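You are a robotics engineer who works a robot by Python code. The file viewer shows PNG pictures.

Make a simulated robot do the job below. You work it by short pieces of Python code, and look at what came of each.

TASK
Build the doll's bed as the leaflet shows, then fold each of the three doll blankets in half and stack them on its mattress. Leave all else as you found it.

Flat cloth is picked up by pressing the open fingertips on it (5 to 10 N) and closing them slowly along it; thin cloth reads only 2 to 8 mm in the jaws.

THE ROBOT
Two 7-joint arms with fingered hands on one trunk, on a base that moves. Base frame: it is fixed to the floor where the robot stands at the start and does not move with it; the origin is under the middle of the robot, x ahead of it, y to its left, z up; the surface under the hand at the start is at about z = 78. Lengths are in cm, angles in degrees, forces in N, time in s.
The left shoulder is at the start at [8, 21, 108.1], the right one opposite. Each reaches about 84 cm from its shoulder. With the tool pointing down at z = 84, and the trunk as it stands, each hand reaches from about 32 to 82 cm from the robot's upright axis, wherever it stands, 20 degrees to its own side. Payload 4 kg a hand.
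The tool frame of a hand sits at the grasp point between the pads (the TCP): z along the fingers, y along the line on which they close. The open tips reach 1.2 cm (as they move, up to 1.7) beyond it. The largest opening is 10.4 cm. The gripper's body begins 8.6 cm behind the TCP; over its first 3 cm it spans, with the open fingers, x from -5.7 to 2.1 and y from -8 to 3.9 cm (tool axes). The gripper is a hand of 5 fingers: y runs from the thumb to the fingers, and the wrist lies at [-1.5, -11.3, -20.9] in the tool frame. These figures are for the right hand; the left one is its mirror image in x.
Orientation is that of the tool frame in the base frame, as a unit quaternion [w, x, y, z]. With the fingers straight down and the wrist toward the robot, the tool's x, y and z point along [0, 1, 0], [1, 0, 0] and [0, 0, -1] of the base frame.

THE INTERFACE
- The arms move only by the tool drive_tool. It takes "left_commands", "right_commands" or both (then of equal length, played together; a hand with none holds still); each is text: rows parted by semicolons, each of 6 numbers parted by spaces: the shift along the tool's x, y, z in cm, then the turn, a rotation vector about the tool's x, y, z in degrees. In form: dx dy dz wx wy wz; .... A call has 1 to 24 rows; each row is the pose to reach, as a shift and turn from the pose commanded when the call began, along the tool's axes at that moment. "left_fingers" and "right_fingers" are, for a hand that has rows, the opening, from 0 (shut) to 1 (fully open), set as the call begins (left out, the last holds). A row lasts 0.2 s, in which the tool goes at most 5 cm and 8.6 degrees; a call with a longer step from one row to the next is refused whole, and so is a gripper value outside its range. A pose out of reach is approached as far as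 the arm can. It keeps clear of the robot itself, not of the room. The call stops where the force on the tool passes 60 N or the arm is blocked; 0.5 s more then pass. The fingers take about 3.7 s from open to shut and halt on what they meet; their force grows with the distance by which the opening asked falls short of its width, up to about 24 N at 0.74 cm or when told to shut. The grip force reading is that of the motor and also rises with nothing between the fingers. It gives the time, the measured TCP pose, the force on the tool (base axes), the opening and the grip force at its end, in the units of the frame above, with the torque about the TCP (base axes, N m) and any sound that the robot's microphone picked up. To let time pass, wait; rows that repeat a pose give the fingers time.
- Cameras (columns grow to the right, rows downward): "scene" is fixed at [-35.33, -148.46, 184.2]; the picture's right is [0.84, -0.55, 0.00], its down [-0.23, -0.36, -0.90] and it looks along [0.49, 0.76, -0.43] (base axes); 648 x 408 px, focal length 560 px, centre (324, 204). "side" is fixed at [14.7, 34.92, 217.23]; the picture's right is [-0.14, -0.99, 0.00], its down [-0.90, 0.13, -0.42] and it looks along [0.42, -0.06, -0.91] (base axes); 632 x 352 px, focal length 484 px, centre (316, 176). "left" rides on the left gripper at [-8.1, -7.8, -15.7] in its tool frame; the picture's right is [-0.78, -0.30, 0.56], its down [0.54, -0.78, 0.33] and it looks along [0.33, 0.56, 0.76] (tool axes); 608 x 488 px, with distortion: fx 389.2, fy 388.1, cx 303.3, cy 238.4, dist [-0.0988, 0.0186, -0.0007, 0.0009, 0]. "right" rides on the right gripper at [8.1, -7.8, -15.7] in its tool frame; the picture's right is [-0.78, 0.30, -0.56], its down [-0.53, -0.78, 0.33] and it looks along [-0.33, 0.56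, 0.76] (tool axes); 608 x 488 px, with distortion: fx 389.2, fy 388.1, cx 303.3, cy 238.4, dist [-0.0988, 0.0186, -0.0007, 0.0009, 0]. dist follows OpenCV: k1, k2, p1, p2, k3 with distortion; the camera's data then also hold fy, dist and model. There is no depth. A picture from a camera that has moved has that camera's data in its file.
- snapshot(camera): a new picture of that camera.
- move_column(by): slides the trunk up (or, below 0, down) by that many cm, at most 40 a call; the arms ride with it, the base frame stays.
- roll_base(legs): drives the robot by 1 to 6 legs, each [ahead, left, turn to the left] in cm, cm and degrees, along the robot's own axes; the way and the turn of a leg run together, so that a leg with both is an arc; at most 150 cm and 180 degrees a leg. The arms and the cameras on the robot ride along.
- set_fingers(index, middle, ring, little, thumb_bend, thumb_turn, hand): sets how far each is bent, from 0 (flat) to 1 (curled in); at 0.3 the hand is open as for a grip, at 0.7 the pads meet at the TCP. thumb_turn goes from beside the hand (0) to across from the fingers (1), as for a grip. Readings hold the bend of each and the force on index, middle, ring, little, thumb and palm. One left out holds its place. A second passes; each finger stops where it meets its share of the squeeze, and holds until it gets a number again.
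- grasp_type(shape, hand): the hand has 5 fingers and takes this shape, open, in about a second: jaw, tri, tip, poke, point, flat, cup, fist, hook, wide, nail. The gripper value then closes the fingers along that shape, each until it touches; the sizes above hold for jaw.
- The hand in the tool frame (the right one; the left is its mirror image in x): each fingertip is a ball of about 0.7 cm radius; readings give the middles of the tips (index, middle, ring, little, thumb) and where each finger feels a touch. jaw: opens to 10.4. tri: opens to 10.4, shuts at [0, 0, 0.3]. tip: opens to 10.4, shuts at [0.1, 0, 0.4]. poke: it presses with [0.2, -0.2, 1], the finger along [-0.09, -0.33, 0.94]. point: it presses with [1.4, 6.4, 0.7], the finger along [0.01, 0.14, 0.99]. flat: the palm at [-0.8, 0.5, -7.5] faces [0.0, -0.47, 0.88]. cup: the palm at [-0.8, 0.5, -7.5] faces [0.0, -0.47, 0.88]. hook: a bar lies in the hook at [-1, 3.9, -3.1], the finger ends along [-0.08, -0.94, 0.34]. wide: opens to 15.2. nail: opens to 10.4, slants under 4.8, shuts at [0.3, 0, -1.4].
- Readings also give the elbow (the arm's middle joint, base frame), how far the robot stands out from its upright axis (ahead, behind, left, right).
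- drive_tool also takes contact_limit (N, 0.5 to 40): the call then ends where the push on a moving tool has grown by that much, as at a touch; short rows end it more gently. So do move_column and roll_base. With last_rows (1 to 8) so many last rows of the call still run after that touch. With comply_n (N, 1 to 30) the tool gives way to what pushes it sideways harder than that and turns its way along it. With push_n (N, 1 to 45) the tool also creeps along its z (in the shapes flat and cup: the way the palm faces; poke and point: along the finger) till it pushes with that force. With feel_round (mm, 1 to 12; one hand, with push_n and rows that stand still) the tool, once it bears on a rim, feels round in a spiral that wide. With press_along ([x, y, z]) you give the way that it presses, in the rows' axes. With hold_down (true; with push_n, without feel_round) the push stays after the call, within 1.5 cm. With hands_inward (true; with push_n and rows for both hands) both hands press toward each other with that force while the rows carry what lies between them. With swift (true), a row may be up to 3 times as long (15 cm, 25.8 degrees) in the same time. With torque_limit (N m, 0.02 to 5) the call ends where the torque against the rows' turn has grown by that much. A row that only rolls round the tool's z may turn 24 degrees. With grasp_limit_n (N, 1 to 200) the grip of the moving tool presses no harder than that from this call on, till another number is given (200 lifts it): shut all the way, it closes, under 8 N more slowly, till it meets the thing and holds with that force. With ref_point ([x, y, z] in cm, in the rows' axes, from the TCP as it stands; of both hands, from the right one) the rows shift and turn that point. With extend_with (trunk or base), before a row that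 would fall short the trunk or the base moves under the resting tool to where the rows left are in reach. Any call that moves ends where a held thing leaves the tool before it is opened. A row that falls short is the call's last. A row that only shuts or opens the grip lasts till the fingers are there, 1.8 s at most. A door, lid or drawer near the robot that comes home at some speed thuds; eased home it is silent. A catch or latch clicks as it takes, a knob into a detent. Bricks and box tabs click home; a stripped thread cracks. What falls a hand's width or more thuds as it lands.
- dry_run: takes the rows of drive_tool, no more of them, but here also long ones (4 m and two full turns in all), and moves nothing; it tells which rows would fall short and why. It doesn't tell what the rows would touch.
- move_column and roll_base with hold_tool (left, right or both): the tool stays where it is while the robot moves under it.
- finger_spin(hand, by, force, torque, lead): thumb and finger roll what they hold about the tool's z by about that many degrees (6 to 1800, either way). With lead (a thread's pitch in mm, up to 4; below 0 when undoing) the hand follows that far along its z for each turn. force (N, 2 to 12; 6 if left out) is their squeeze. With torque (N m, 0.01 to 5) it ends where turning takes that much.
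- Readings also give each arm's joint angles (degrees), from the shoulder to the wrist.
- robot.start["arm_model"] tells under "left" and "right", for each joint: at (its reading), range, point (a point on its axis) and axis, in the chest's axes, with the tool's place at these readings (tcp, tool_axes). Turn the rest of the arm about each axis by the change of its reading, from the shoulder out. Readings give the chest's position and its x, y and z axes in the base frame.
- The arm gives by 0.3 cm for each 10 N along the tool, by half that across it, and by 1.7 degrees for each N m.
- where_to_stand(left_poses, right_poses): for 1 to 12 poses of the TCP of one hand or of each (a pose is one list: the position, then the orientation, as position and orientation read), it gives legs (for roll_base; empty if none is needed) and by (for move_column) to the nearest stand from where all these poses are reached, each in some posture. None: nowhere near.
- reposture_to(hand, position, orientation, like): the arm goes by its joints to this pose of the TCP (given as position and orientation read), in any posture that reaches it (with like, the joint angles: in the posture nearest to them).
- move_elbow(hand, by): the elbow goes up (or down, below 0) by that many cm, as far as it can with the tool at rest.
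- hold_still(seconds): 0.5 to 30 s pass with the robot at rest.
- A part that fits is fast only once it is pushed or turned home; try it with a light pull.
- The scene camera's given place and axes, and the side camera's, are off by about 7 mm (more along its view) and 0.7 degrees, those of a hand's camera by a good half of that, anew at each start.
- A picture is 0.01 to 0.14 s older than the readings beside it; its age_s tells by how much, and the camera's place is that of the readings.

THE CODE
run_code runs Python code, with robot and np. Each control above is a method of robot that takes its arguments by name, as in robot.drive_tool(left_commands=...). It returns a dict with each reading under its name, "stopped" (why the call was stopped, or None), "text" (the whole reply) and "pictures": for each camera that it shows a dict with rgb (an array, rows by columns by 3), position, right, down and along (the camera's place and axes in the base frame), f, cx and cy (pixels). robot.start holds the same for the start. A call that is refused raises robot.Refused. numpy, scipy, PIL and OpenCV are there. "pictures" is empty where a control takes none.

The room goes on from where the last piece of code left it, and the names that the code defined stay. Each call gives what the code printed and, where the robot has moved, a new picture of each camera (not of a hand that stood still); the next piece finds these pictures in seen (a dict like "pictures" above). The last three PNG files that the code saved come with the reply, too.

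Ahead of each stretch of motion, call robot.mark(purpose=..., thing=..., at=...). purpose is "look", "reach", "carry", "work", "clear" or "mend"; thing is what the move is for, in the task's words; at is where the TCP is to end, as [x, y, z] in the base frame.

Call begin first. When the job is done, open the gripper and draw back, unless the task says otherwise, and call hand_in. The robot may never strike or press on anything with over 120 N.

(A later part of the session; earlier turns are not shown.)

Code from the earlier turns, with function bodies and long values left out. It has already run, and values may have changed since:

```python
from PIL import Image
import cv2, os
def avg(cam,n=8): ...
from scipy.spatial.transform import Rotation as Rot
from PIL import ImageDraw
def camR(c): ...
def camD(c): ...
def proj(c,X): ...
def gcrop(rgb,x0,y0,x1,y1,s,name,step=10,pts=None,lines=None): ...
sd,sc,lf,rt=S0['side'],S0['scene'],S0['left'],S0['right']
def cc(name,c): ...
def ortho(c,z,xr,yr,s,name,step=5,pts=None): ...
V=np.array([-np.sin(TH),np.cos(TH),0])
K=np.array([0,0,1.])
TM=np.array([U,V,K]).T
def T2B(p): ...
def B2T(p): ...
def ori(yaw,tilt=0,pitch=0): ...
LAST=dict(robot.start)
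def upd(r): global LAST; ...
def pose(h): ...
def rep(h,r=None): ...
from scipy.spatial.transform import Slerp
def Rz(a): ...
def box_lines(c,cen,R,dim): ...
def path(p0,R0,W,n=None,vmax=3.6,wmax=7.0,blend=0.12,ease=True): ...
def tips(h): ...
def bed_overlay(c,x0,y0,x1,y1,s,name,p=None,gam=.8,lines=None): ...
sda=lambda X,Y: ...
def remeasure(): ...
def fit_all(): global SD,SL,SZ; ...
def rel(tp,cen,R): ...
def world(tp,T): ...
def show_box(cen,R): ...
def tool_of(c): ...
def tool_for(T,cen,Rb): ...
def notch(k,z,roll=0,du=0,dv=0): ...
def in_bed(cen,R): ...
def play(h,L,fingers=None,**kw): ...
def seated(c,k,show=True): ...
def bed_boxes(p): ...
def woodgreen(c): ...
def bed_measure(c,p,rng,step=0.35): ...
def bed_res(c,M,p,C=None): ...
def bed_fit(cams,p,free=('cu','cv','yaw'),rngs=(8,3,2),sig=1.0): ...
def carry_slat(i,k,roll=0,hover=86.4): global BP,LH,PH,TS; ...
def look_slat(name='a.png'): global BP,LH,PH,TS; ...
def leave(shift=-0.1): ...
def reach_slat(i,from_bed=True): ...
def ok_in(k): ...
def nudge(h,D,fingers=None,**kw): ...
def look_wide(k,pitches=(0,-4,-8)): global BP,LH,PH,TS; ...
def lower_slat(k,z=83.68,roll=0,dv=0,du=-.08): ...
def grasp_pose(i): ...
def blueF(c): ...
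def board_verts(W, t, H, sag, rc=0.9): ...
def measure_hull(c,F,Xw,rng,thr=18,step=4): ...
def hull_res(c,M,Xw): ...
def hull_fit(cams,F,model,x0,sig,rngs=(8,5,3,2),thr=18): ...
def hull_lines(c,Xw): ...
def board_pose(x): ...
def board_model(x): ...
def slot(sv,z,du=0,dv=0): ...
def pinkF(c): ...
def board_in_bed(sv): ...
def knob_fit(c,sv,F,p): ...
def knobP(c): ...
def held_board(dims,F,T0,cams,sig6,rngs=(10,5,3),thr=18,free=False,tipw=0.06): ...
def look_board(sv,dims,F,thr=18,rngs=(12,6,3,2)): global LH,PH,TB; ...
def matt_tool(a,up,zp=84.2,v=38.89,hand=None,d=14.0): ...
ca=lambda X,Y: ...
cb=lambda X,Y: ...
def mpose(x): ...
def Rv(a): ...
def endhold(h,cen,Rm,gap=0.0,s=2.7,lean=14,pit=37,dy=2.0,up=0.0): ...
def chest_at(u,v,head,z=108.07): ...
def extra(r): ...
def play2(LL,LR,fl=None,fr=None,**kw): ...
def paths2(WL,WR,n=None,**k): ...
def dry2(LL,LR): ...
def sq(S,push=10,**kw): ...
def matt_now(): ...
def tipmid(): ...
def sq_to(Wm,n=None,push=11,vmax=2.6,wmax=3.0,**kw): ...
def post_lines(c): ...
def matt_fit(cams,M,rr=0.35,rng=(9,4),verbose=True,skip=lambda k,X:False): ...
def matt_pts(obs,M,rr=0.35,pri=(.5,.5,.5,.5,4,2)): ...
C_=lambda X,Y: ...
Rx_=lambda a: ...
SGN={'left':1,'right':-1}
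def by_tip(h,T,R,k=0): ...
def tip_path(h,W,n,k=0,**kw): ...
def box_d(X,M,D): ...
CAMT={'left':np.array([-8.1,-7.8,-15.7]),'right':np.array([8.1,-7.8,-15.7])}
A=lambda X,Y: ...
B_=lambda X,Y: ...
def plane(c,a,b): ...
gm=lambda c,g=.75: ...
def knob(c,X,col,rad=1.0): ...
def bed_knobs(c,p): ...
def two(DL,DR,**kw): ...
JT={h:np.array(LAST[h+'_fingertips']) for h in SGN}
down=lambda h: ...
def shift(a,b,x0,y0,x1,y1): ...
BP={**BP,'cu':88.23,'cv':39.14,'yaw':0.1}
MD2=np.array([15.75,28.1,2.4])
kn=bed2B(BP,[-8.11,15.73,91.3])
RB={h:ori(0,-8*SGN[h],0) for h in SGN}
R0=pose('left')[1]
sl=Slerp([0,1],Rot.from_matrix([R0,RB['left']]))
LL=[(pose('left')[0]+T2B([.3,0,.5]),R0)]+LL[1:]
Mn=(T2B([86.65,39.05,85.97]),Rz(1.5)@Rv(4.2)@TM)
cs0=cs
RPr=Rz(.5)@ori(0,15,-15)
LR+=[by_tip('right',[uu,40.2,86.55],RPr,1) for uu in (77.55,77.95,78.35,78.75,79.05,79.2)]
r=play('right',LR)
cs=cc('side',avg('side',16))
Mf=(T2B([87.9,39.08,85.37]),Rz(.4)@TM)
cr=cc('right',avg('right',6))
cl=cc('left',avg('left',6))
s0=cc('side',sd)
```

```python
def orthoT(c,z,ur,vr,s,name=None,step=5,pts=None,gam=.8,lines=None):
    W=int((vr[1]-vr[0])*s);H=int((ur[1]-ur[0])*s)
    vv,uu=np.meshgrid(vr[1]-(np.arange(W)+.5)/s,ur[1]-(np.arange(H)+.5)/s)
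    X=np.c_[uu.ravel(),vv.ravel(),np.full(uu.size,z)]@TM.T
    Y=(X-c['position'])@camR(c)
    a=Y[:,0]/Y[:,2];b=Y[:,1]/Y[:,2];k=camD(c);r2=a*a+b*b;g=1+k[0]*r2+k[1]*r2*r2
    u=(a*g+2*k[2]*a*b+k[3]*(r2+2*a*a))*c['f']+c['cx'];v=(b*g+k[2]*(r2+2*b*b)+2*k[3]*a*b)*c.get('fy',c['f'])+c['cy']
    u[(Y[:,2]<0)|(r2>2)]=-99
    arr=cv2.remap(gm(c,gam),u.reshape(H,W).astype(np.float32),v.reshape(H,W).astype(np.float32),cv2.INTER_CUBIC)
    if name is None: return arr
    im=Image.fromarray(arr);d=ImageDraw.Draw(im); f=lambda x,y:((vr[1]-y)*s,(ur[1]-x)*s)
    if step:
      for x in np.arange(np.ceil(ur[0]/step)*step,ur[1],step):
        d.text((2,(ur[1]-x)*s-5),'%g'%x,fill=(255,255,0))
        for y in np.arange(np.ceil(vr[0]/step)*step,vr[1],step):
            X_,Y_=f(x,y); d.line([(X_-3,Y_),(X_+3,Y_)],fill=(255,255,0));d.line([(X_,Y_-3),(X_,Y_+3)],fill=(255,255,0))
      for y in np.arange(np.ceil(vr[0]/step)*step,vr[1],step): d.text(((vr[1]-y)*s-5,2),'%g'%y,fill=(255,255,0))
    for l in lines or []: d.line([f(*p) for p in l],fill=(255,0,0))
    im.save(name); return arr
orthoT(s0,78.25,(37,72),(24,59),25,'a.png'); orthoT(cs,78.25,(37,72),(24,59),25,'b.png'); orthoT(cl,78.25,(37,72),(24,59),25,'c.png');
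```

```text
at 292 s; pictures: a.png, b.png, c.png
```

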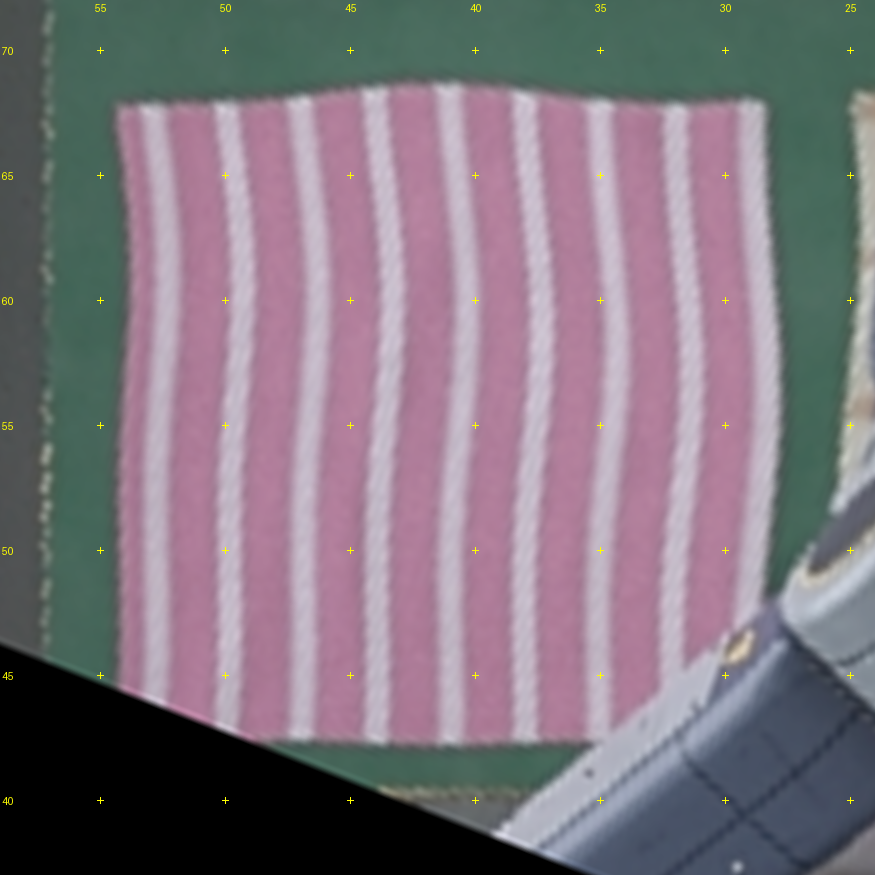

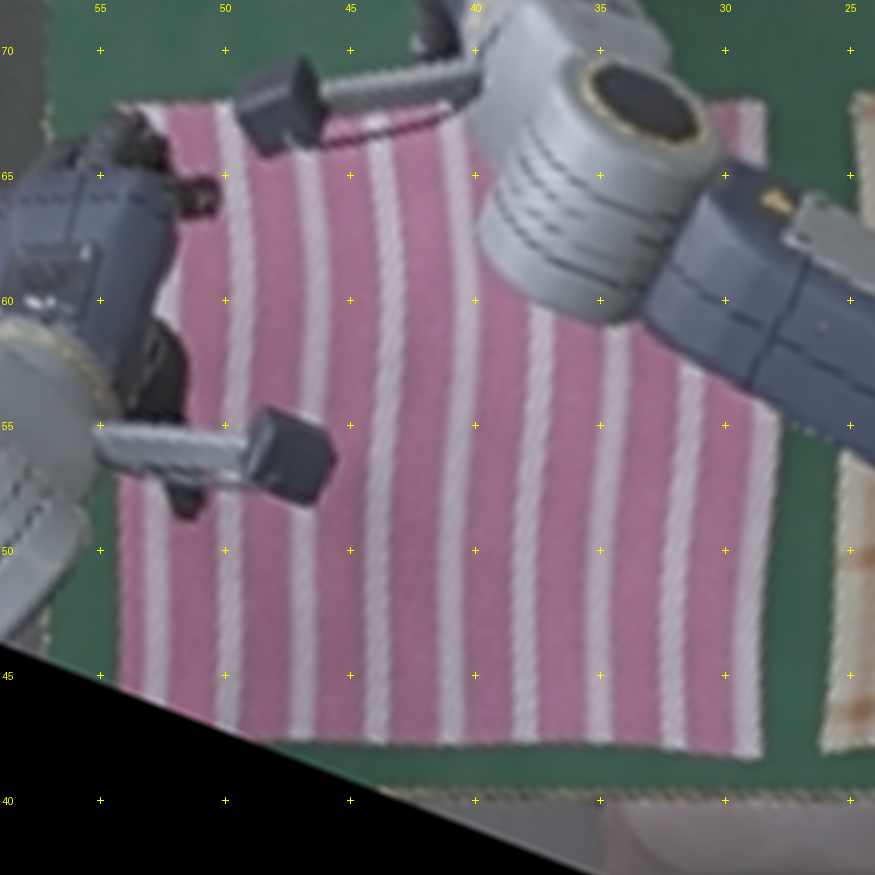

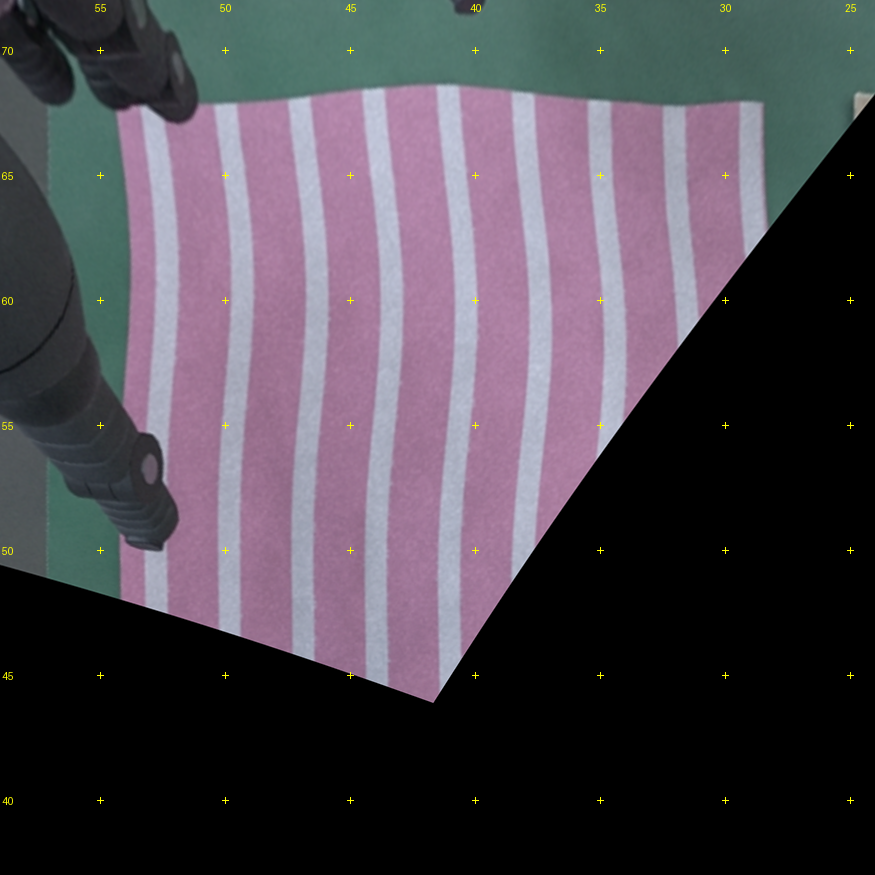

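```python
PIN={'left':[55.1,49.65],'right':[54.95,32.25]}
pr,Rr=pose('right')
WL=[(T2B(PIN['left']+[85.0]),RB['left'])]
WR=[(pr+T2B([-3,-1.5,1.0]),Rr),(T2B([62,32.5,87.5]),Slerp([0,1],Rot.from_matrix([Rr,RB['right']]))(.7).as_matrix()),(T2B(PIN['right']+[85.0]),RB['right'])]
LL,LR=paths2(WL,WR,n=11)
print([round(float(np.linalg.norm(a[0]+a[1]@CAMT['left']-b[0]-b[1]@CAMT['right'])),1) for a,b in zip(LL,LR)])
dry2(LL,LR)
robot.mark(purpose='reach',thing='pink doll blanket',at=[float(x) for x in T2B(PIN['right']+[79.8])])
r=upd(robot.move_column(by=7,hold_tool='left')); rep('left'); rep('right'); print(B2T(r['left_elbow']))
pr,Rr=pose('right')
WR=[(T2B([62,32.8,89.5]),Slerp([0,1],Rot.from_matrix([Rr,RB['right']]))(.7).as_matrix()),(T2B(PIN['right']+[83.0]),RB['right'])]
WL=[(T2B(PIN['left']+[83.0]),RB['left'])]
LL,LR=paths2(WL,WR,n=11)
print([round(float(np.linalg.norm(a[0]+a[1]@CAMT['left']-b[0]-b[1]@CAMT['right'])),1) for a,b in zip(LL,LR)])
r=play2(LL,LR,fl=.6,fr=.6); print(B2T(r['left_elbow']),B2T(r['right_elbow']))
for h in SGN: print(r[h+'_fingertips'],[B2T(t).round(2).tolist() for t in tips(h)])
```

```text
[12.3, 10.7, 9.4, 8.6, 8.2, 8.1, 7.8, 6.8, 6.1, 5.8, 5.7]
every row is in reach
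left fingertips at the last pose, as now bent (base frame): [[48.1, 61.3, 84.7], [48.2, 63.0, 84.4], [47.9, 64.8, 84.6], [47.2, 66.4, 86.3], [36.8, 59.3, 84.8]]
right fingertips at the last pose, as now bent (base frame): [[51.9, 45.6, 84.7], [52.4, 44.0, 84.4], [52.7, 42.4, 84.5], [52.8, 40.6, 86.1], [40.5, 42.4, 84.8]]
left T [56.39 50.21 86.84] y [1.0, -0.001, 0.001] z [0.001, -0.139, -0.99] F [-0.3 -1.2 -0.1] open 9.89 grip 0.1 ff [0.0, 0.0, 0.0, 0.1, 0.0, 0.1] q [62.4, 57.0, -87.0, 114.0, 38.0, -74.2, 49.3] stopped None t 293.7
right T [73.31 41.12 92.65] y [0.967, 0.014, 0.255] z [0.243, 0.262, -0.934] F [0.4 2.  0. ] open 10.24 grip 0.0 ff [0.1, 0.0, 0.0, 0.1, 0.0, 0.1] q [5.0, 71.2, -75.5, 69.8, 25.8, -60.3, 72.9] stopped None t 293.7
[26.23 76.57 98.7 ]
[12.8, 11.8, 10.7, 9.9, 9.2, 8.6, 7.7, 6.7, 6.0, 5.8, 5.7]
left T [55.18 49.65 83.12] y [1.0, -0.001, 0.001] z [0.001, -0.139, -0.99] F [ 0.1 -0.3  0. ] open 6.35 grip 0.1 ff [0.0, 0.0, 0.0, 0.0, 0.0, 0.1] q [66.0, 52.0, -94.0, 113.8, 31.3, -70.3, 49.6] stopped None t 296.9
right T [54.92 32.35 82.99] y [1.0, -0.002, 0.006] z [0.006, 0.143, -0.99] F [0.  2.4 0.2] open 6.29 grip 0.0 ff [0.1, 0.0, 0.0, 0.0, 0.0, 0.0] q [25.8, 56.9, -90.7, 104.7, 22.6, -81.8, 80.1] stopped None t 296.9
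    ['stops so far: 1, the hardest at 60 N']
[24.2 75.8 96.6] [38.16 -1.39 98.6 ]
[[-0.57, 3.85, 0.34], [1.1, 3.96, 0.4], [2.65, 3.9, 0.07], [4.33, 4.08, -1.21], [-0.07, -3.8, 0.28]] [[59.03, 49.03, 82.87], [59.14, 50.67, 82.58], [59.08, 52.26, 82.69], [59.27, 54.1, 83.72], [51.38, 49.54, 82.85]]
[[0.67, 3.81, 0.43], [-1.17, 3.92, 0.45], [-2.74, 3.88, 0.01], [-4.3, 4.05, -1.21], [-0.09, -3.94, 0.29]] [[58.73, 33.06, 82.68], [58.84, 31.24, 82.4], [58.79, 29.63, 82.61], [58.95, 27.91, 83.6], [50.98, 32.31, 82.67]]
at 297 s; pictures: scene, right, left, side
```

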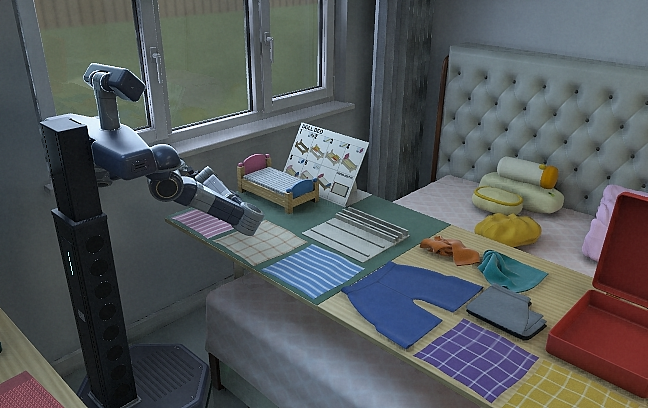

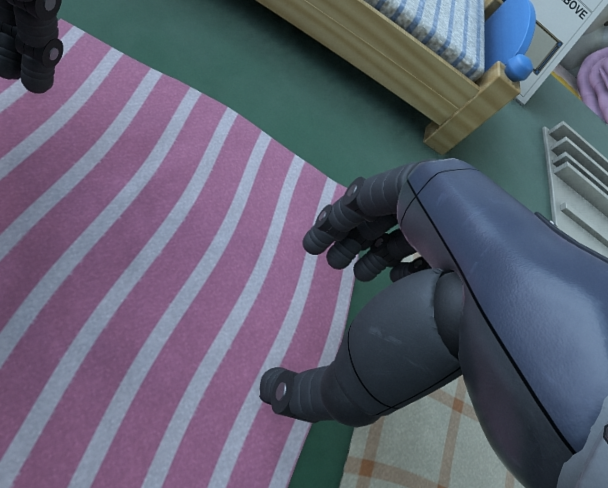

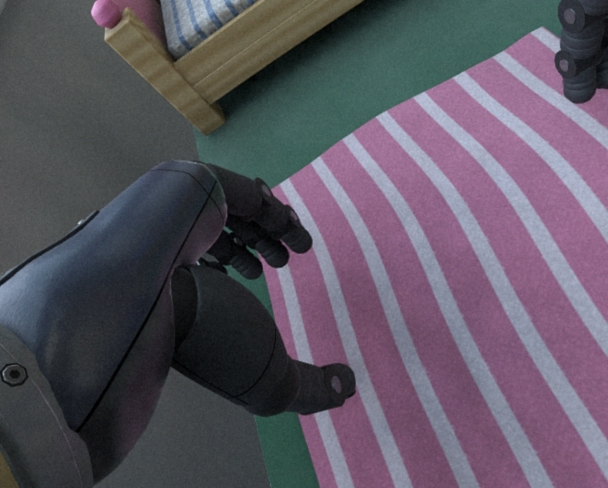

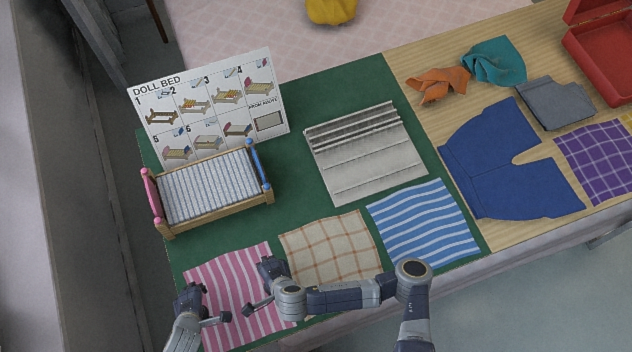

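```python
def descend(PIN,z=79.75):
    LL,LR=paths2([(T2B(PIN['left']+[z]),RB['left'])],[(T2B(PIN['right']+[z]),RB['right'])],n=5)
    return play2(LL,LR)
r=descend(PIN)
still=lambda n:([pose('left')]*n,[pose('right')]*n)
r=play2(*still(4),push_n=7)
for h in SGN: print(r.get(h+'_touch'),[B2T(t).round(2).tolist() for t in tips(h)])
```

```text
left T [55.12 49.58 79.73] y [1.0, -0.001, 0.002] z [0.001, -0.136, -0.991] F [ 1.4 -1.1 -0.4] open 6.35 grip 0.0 ff [0.0, 0.1, 0.0, 0.1, 0.0, 0.1] q [68.4, 48.9, -99.4, 110.7, 26.9, -65.2, 49.5] stopped None t 298.3
right T [54.97 32.2  79.77] y [1.0, -0.001, -0.007] z [-0.007, 0.14, -0.99] F [0.6 0.5 0.2] open 6.29 grip 0.0 ff [0.1, 0.1, 0.1, 0.0, 0.0, 0.0] q [27.2, 53.6, -93.8, 101.6, 19.5, -77.5, 79.9] stopped None t 298.3
    ['stops so far: 1, the hardest at 60 N']
left T [55.18 49.45 79.31] y [1.0, -0.001, 0.014] z [0.014, -0.137, -0.991] F [ 1.3 -2.3  8.3] open 6.38 grip 0.1 ff [0.0, 5.3, 0.1, 0.0, 0.0, 0.1] q [68.7, 48.1, -100.2, 110.2, 25.3, -64.1, 49.5] stopped None t 299.6
right T [54.97 32.3  79.29] y [1.0, -0.0, 0.005] z [0.005, 0.142, -0.99] F [-0.7  0.2  6.7] open 6.29 grip 0.0 ff [0.1, 0.0, 0.1, 0.0, 0.0, 0.0] q [27.1, 52.8, -94.5, 100.9, 18.0, -76.8, 80.3] stopped None t 299.6
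    ['stops so far: 1, the hardest at 60 N']
[None, [1.61, 3.71, 1.11], None, None, None] [[59.03, 48.84, 79.11], [58.93, 50.55, 78.87], [59.08, 52.07, 78.94], [59.25, 53.91, 79.98], [51.15, 49.41, 79.01]]
None [[58.78, 33.03, 78.98], [58.73, 31.23, 78.84], [58.85, 29.59, 78.91], [59.01, 27.87, 79.9], [51.03, 32.26, 78.97]]
at 300 s; pictures: scene, right, left, side
```

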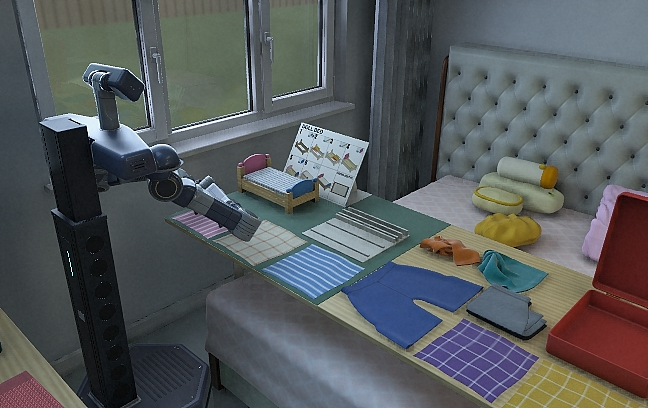

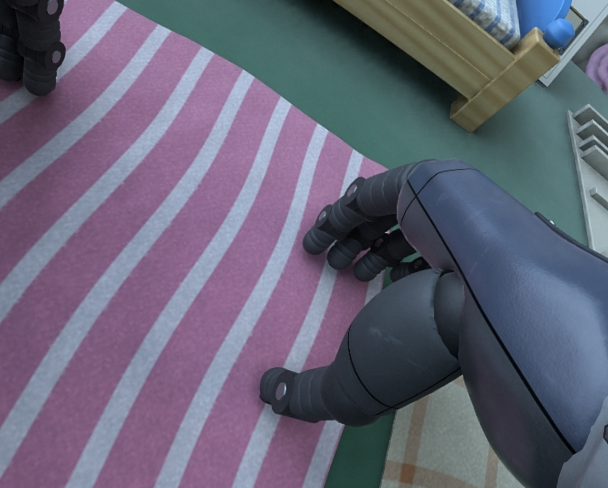

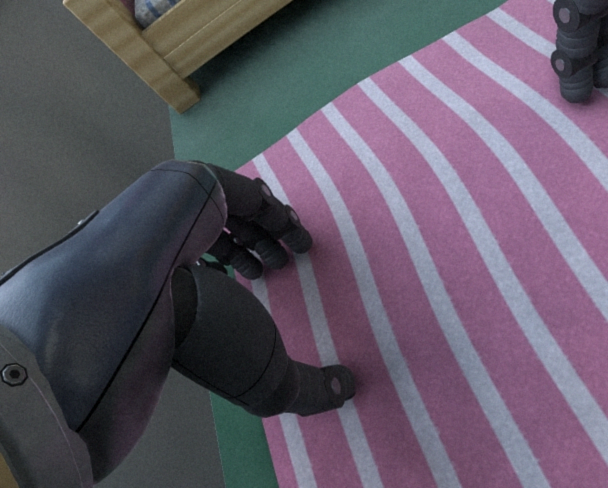

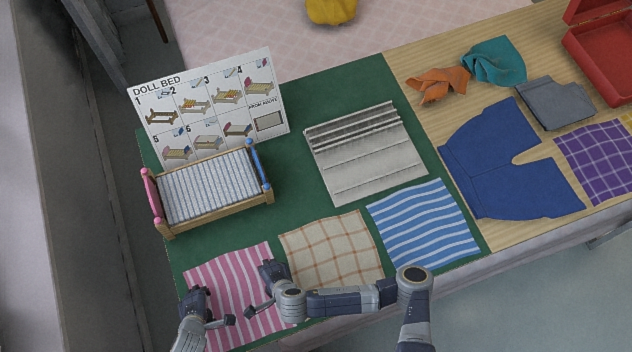

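```python
robot.mark(purpose='work',thing='pink doll blanket',at=[float(x) for x in pose('right')[0]])
r=play2(*still(14),fl=0,fr=0,push_n=7)
for h in SGN: print(r.get(h+'_touch'),r[h+'_fingertips'])
cs=cc('side',avg('side',8)); orthoT(cs,78.25,(37,72),(24,59),25,'a.png');
```

```text
left T [55.27 49.41 79.14] y [1.0, -0.001, 0.014] z [0.014, -0.137, -0.991] F [ 0.7 -1.1  7.4] open 0.87 grip 23.3 ff [0.1, 2.8, 0.1, 0.0, 0.0, 0.0] q [68.7, 47.8, -100.3, 109.9, 25.2, -63.8, 49.4] stopped None t 306.0
right T [55.08 32.32 79.17] y [1.0, 0.001, 0.003] z [0.003, 0.137, -0.991] F [ 2.2 -0.1  6.9] open 0.43 grip 23.8 ff [0.1, 0.0, 0.0, 0.1, 0.0, 0.0] q [26.9, 52.8, -94.3, 100.5, 18.2, -76.7, 80.0] stopped None t 306.0
    ['stops so far: 1, the hardest at 60 N']
[None, [1.5, 2.09, 1.01], None, None, None] [[-0.62, -0.35, 0.16], [1.08, 2.38, 0.19], [2.85, 0.75, -0.25], [4.24, 1.08, -1.32], [0.4, 0.76, -0.56]]
None [[0.58, -0.51, 0.21], [-1.1, 2.62, 0.21], [-2.7, 0.9, -0.06], [-4.3, 1.29, -1.2], [-0.5, 1.17, -0.43]]
at 306 s; pictures: scene, right, left, side, a.png
```

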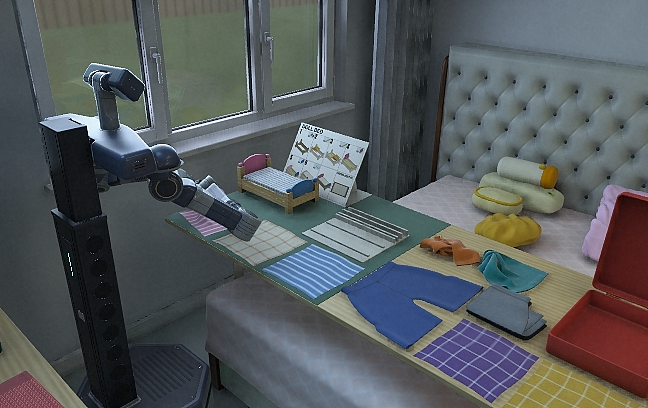

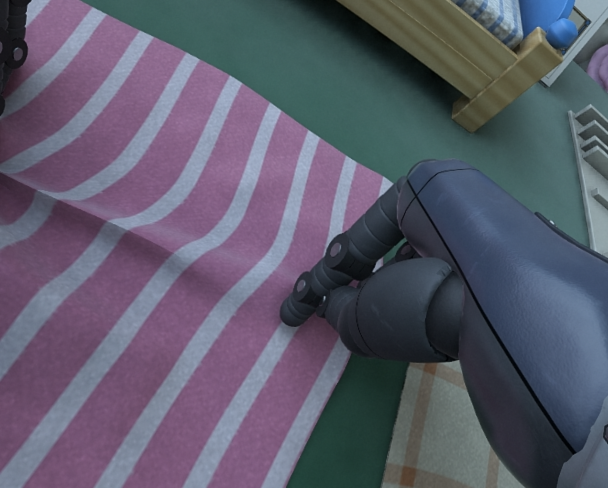

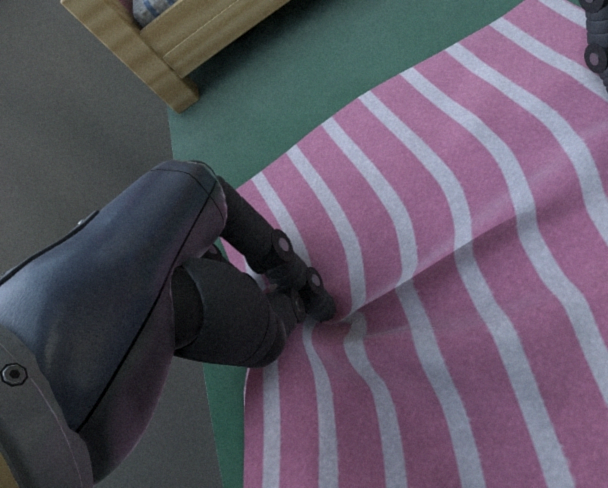

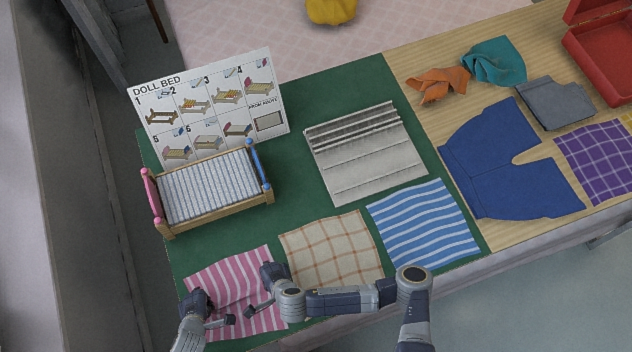

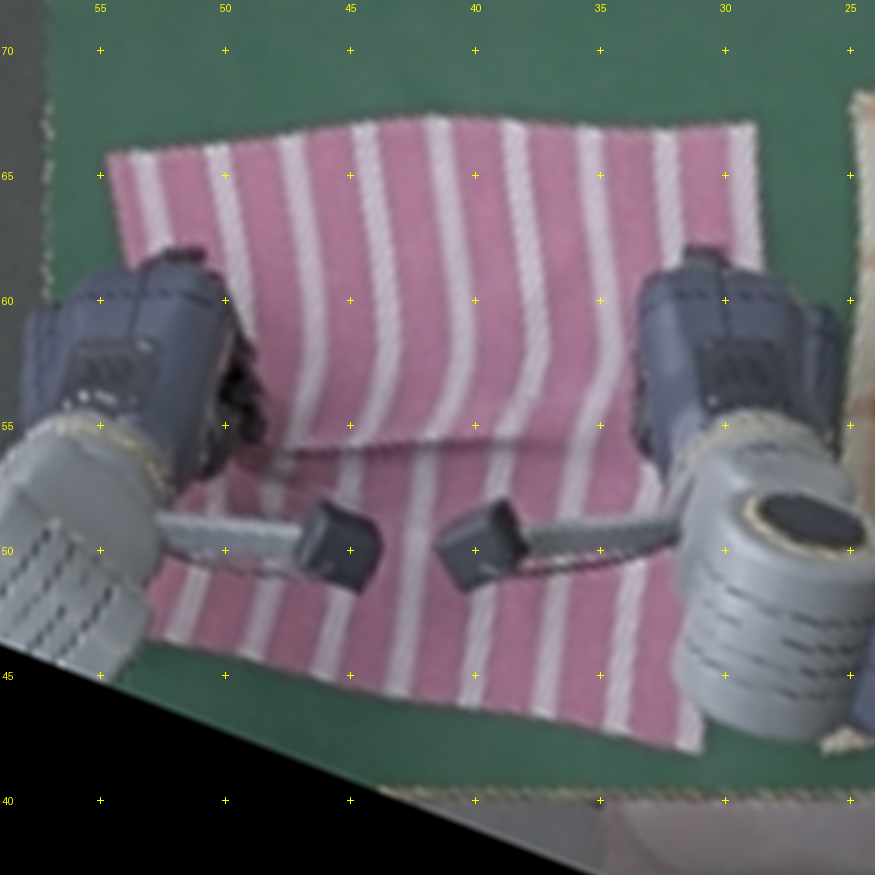

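```python
cl=cc('left',avg('left',8)); cr=cc('right',avg('right',8))
gcrop(gm(cl,.6),180,180,440,420,4,'a.png',20,pts=proj(cl,tips('left')))
gcrop(gm(cr,.6),170,180,430,420,4,'b.png',20,pts=proj(cr,tips('right')))
print(r['text'])
```

```text
clock: 306.0
left_position: [42.79, 60.54, 79.14]
left_orientation: [0.058, 0.622, 0.78, -0.037]
left_force: [0.9, -0.9, 7.4]
left_mean force: [1.39, -0.73, 7.18]
left_ft_torque: [0.32, -0.3, 0.11]
left_opening: 0.87
left_grip_force: 23.3
left_shape: jaw
left_bend: [0.73, 0.58, 0.7, 0.69, 0.76, 1.0]
left_finger forces: [0.1, 2.8, 0.1, 0.0, 0.0, 0.0]
left_fingertips: [[-0.62, -0.35, 0.16], [1.08, 2.38, 0.19], [2.85, 0.75, -0.25], [4.24, 1.08, -1.32], [0.4, 0.76, -0.56]]
left_touch: [-, [1.5, 2.09, 1.01], -, -, -]
left_joint angles: [68.7, 47.8, -100.3, 109.9, 25.2, -63.8, 49.4]
left_elbow: [5.3, 78.2, 95.1]
right_position: [46.44, 43.84, 79.17]
right_orientation: [-0.053, 0.621, 0.781, 0.044]
right_force: [2.2, 0.4, 6.9]
right_mean force: [2.22, 0.42, 7.01]
right_ft_torque: [-0.24, 0.05, 0.11]
right_opening: 0.43
right_grip_force: 23.8
right_shape: jaw
right_bend: [0.73, 0.57, 0.68, 0.68, 0.72, 1.0]
right_finger forces: [0.1, 0.0, 0.0, 0.1, 0.0, 0.0]
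right_fingertips: [[0.58, -0.51, 0.21], [-1.1, 2.62, 0.21], [-2.7, 0.9, -0.06], [-4.3, 1.29, -1.2], [-0.5, 1.17, -0.43]]
right_joint angles: [26.9, 52.8, -94.3, 100.5, 18.2, -76.7, 80.0]
right_elbow: [36.2, 7.0, 97.0]
left joints allow a turn about the tool's z of: [210.0, -70.0]
right joints allow a turn about the tool's z of: [110.0, -60.0]
trunk travel left (down, up): [-52.5, 31.5]
robot x, y, heading: [1.06, 33.33, 13.0]
stands out: [53.0, 27.0, 50.0, 40.0]
chest position: [1.08, 33.47, 114.96]
chest axes: [[0.9745, 0.2246, -0.0014], [-0.2246, 0.9745, -0.0001], [0.0013, 0.0004, 1.0]]
stops so far: 1, the hardest at 60 N
at 306 s; pictures: a.png, b.png
```

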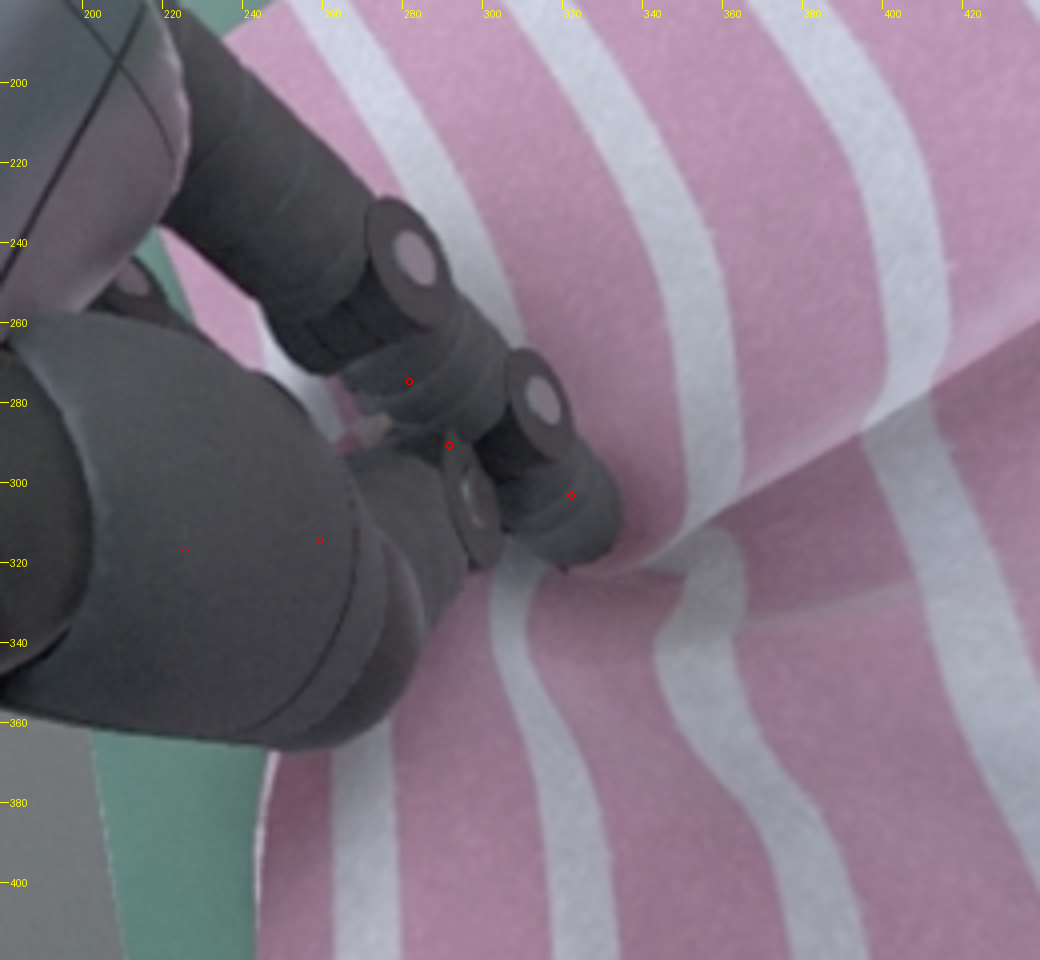

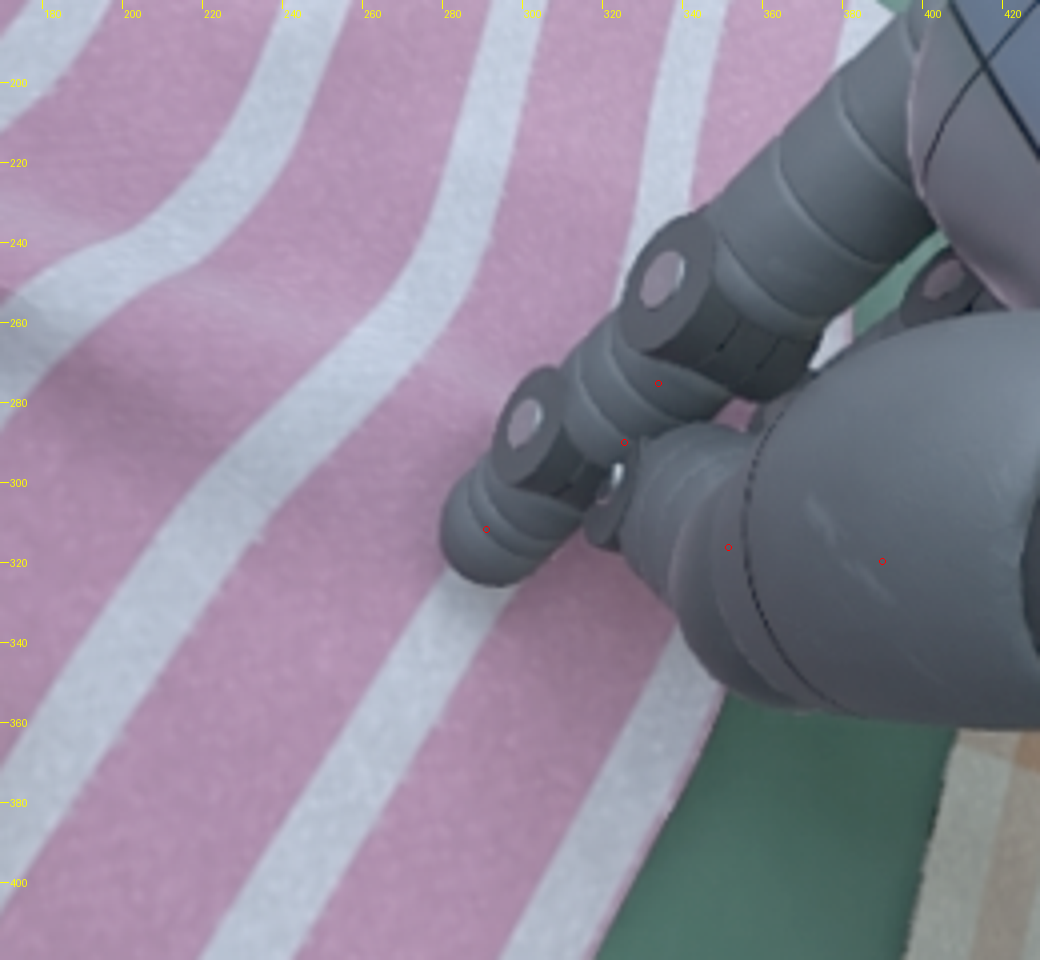

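```python
robot.mark(purpose='mend',thing='pink doll blanket',at=[float(x) for x in T2B([54.8,32.4,79.3])])
RB2=ori(0,7.5,-2.0); p0,R0=pose('right')
pa=T2B([54.8,32.35,80.8])
L=[(p0+K*.6,R0),(p0+K*1.4,R0)]
r=play('right',L)
p0,R0=pose('right')
r=play('right',path(p0,R0,[(pa,RB2)],n=9),fingers=.55)
r=play('right',path(*pose('right'),[(T2B([54.8,32.35,79.7]),RB2)],n=3)); t0=np.array(r['right_ft_torque']); f0=np.array(r['right_force'])
r=play('right',[pose('right')]*4,push_n=8.5)
dF=np.array(r['right_force'])-f0; dT=np.array(r['right_ft_torque'])-t0; print('dF',B2T(dF),'dT',B2T(dT),'load centre ahead',round(float(-(dT@V)/dF[2]*100),2))
print(r.get('right_touch'),r['right_fingertips'],[B2T(t).round(2).tolist() for t in tips('right')])
```

```text
right T [54.88 32.38 80.25] y [1.0, -0.001, -0.007] z [-0.007, 0.14, -0.99] F [-0.6  1.2 -1.2] open 0.2 grip 0.1 ff [0.1, 0.1, 0.0, 0.0, 0.0, 0.0] q [26.7, 53.5, -92.8, 102.0, 19.7, -78.5, 79.5] stopped stopped in row 2 (right hand): the held thing left the tool; the commanded pose is now the measured one t 307.4
    ['stops so far: 1, the hardest at 60 N', 'stopped in row 2 (right hand): the held thing left the tool; the commanded pose is now the measured one']
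right T [54.8  32.36 80.78] y [0.999, -0.001, 0.032] z [0.032, 0.135, -0.99] F [-0.3  1.7  0.1] open 5.63 grip 0.0 ff [0.0, 0.0, 0.0, 0.0, 0.1, 0.1] q [26.7, 53.3, -93.6, 103.5, 16.9, -79.4, 80.6] stopped None t 309.3
    ['stops so far: 1, the hardest at 60 N']
right T [54.81 32.3  79.74] y [0.999, -0.001, 0.037] z [0.037, 0.129, -0.991] F [-0.2  1.9  1. ] open 5.63 grip 0.0 ff [0.1, 0.0, 0.0, 0.0, 0.2, 0.1] q [27.0, 52.3, -94.9, 102.5, 15.2, -78.4, 81.0] stopped None t 310.2
    ['stops so far: 1, the hardest at 60 N']
right T [54.83 32.38 79.35] y [1.0, 0.001, 0.03] z [0.03, 0.129, -0.991] F [-0.6  0.   8.4] open 5.63 grip 0.3 ff [0.0, 0.0, 0.0, 0.1, 0.0, 0.0] q [26.9, 51.9, -94.9, 101.7, 15.2, -77.7, 80.7] stopped None t 311.6
    ['stops so far: 1, the hardest at 60 N']
dF [-0.43 -1.85  7.4 ] dT [0.08 0.4  0.13] load centre ahead -5.43
None [[0.56, 3.6, 0.45], [-1.1, 3.55, 0.41], [-2.66, 3.61, -0.02], [-4.31, 3.74, -1.15], [0.08, -3.71, 0.23]] [[58.44, 32.99, 79.09], [58.4, 31.34, 78.91], [58.45, 29.74, 79.14], [58.55, 27.96, 80.05], [51.13, 32.48, 79.02]]
at 312 s; pictures: scene, right, left, side
```

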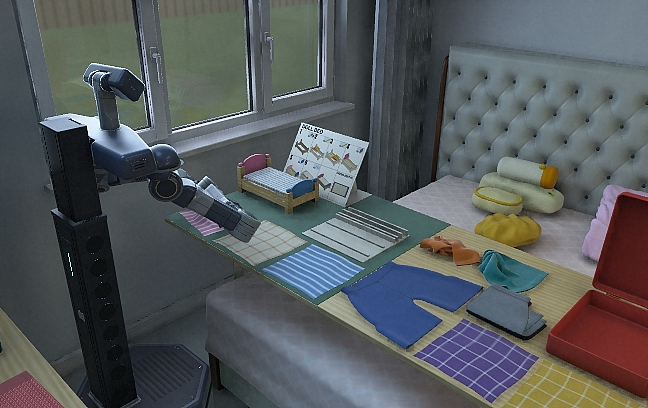

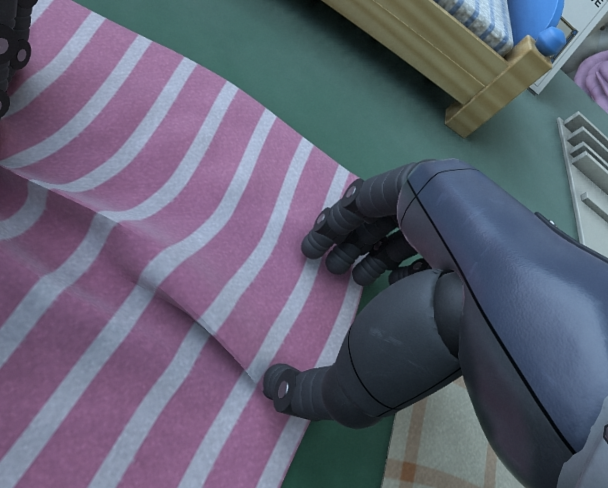

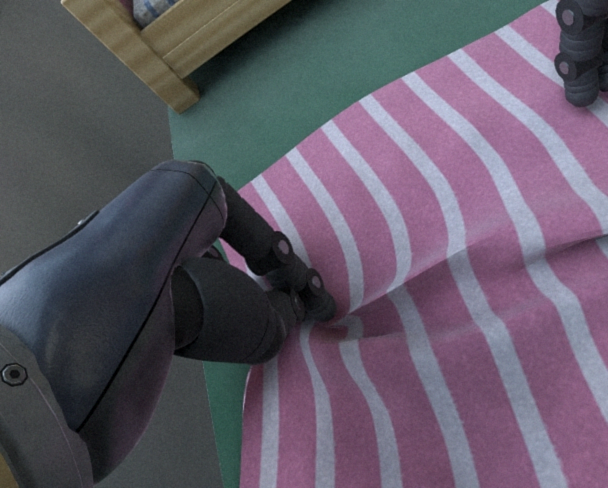

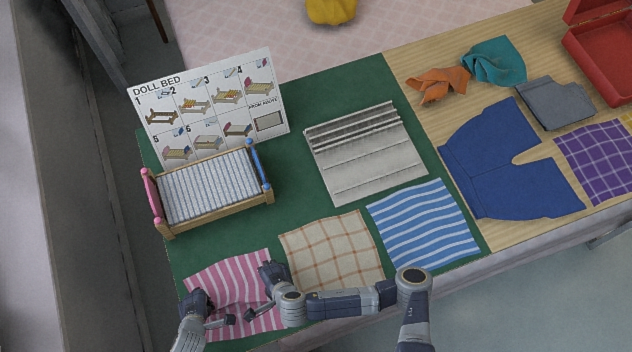

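```python
cs=cc('side',avg('side',8)); orthoT(cs,78.25,(37,72),(24,59),25,'a.png'); cr=cc('right',avg('right',6)); orthoT(cr,78.25,(37,72),(24,59),25,'b.png');
```

```text
at 312 s; pictures: a.png, b.png
```

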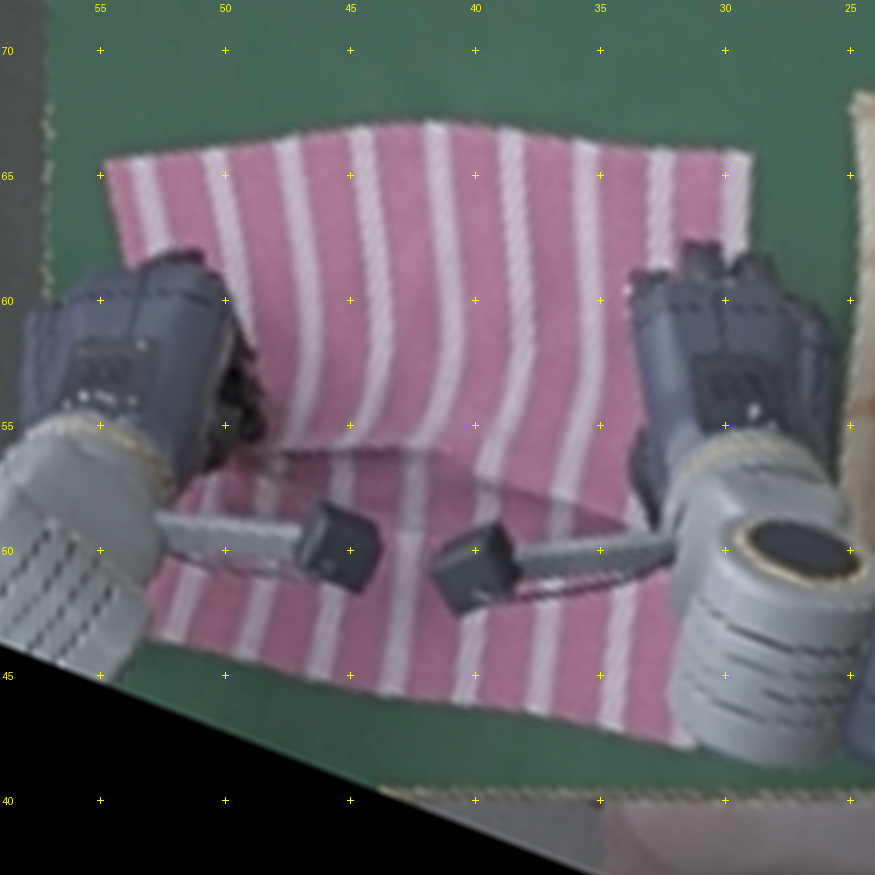

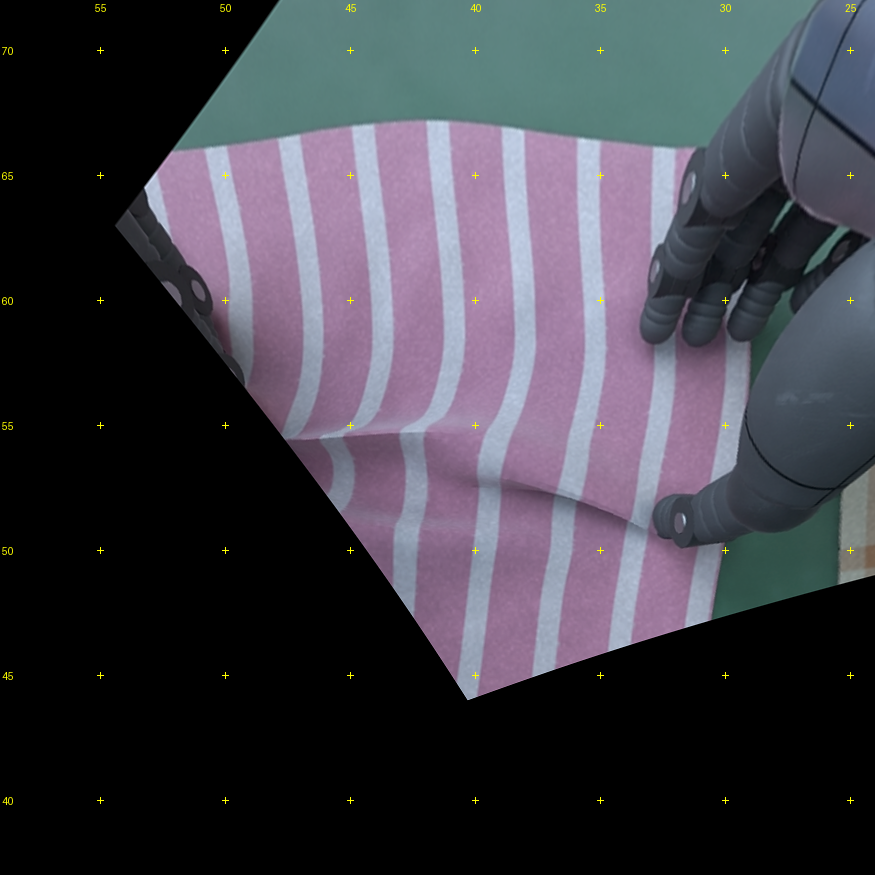

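```python
RB2=ori(0,7.5,-1.6); p0,R0=pose('right')
r=play('right',[(p0+K*.5,R0),(p0+K*1.0,R0)])
r=play('right',[(T2B([54.55,32.4,80.6]),RB2),(T2B([54.3,32.45,80.5]),RB2),(T2B([54.3,32.45,80.1]),RB2),(T2B([54.3,32.45,79.7]),RB2)],fingers=.65); y0=pose('right')[1][2,1]
r=play('right',[pose('right')]*4,push_n=8.5); print('pitch give',np.degrees(pose('right')[1][2,1]-y0),[B2T(t).round(2).tolist() for t in tips('right')])
robot.mark(purpose='work',thing='pink doll blanket',at=[float(x) for x in pose('right')[0]])
r=play('right',[pose('right')]*14,fingers=0,push_n=8.5); print(r['right_fingertips'],r.get('right_touch'))
cs=cc('side',avg('side',8)); orthoT(cs,78.25,(37,72),(24,59),25,'a.png');
```

```text
right T [54.85 32.43 80.02] y [0.999, -0.001, 0.036] z [0.036, 0.128, -0.991] F [-0.2  1.1 -0.2] open 5.74 grip 0.0 ff [0.0, 0.0, 0.1, 0.1, 0.0, 0.1] q [26.6, 52.2, -94.2, 102.5, 15.4, -78.8, 80.6] stopped None t 312.6
    ['stops so far: 1, the hardest at 60 N']
right T [54.27 32.42 79.7 ] y [0.999, -0.001, 0.032] z [0.032, 0.133, -0.991] F [-0.6  0.2 -0.3] open 6.87 grip 0.1 ff [0.0, 0.1, 0.0, 0.0, 0.0, 0.0] q [27.3, 51.3, -94.8, 103.2, 14.7, -78.9, 80.8] stopped None t 313.9
    ['stops so far: 1, the hardest at 60 N']
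right T [54.32 32.53 79.26] y [1.0, -0.001, 0.028] z [0.028, 0.135, -0.991] F [-0.6 -0.1  8.8] open 6.79 grip 0.1 ff [0.0, 0.0, 0.0, 0.0, 2.3, 0.0] q [27.1, 50.8, -94.8, 102.3, 14.6, -78.1, 80.5] stopped None t 315.3
    ['stops so far: 1, the hardest at 60 N']
pitch give -0.23185809583845818 [[58.44, 33.21, 79.07], [58.33, 31.49, 78.81], [58.45, 29.85, 79.04], [58.54, 28.09, 80.05], [50.03, 32.57, 78.76]]
right T [54.29 32.65 79.13] y [0.999, 0.002, 0.038] z [0.037, 0.132, -0.991] F [-1.3  0.8  9.9] open 0.23 grip 23.8 ff [0.0, 0.0, 0.1, 0.1, 0.1, 0.1] q [27.1, 50.4, -95.1, 102.2, 13.5, -78.0, 80.7] stopped None t 321.6
    ['stops so far: 1, the hardest at 60 N']
[[0.62, -0.11, 0.3], [-1.06, 0.31, 0.13], [-2.76, -0.02, -0.12], [-4.22, 0.14, -1.21], [0.11, -1.5, 0.24]] None
at 322 s; pictures: scene, right, side, a.png
```

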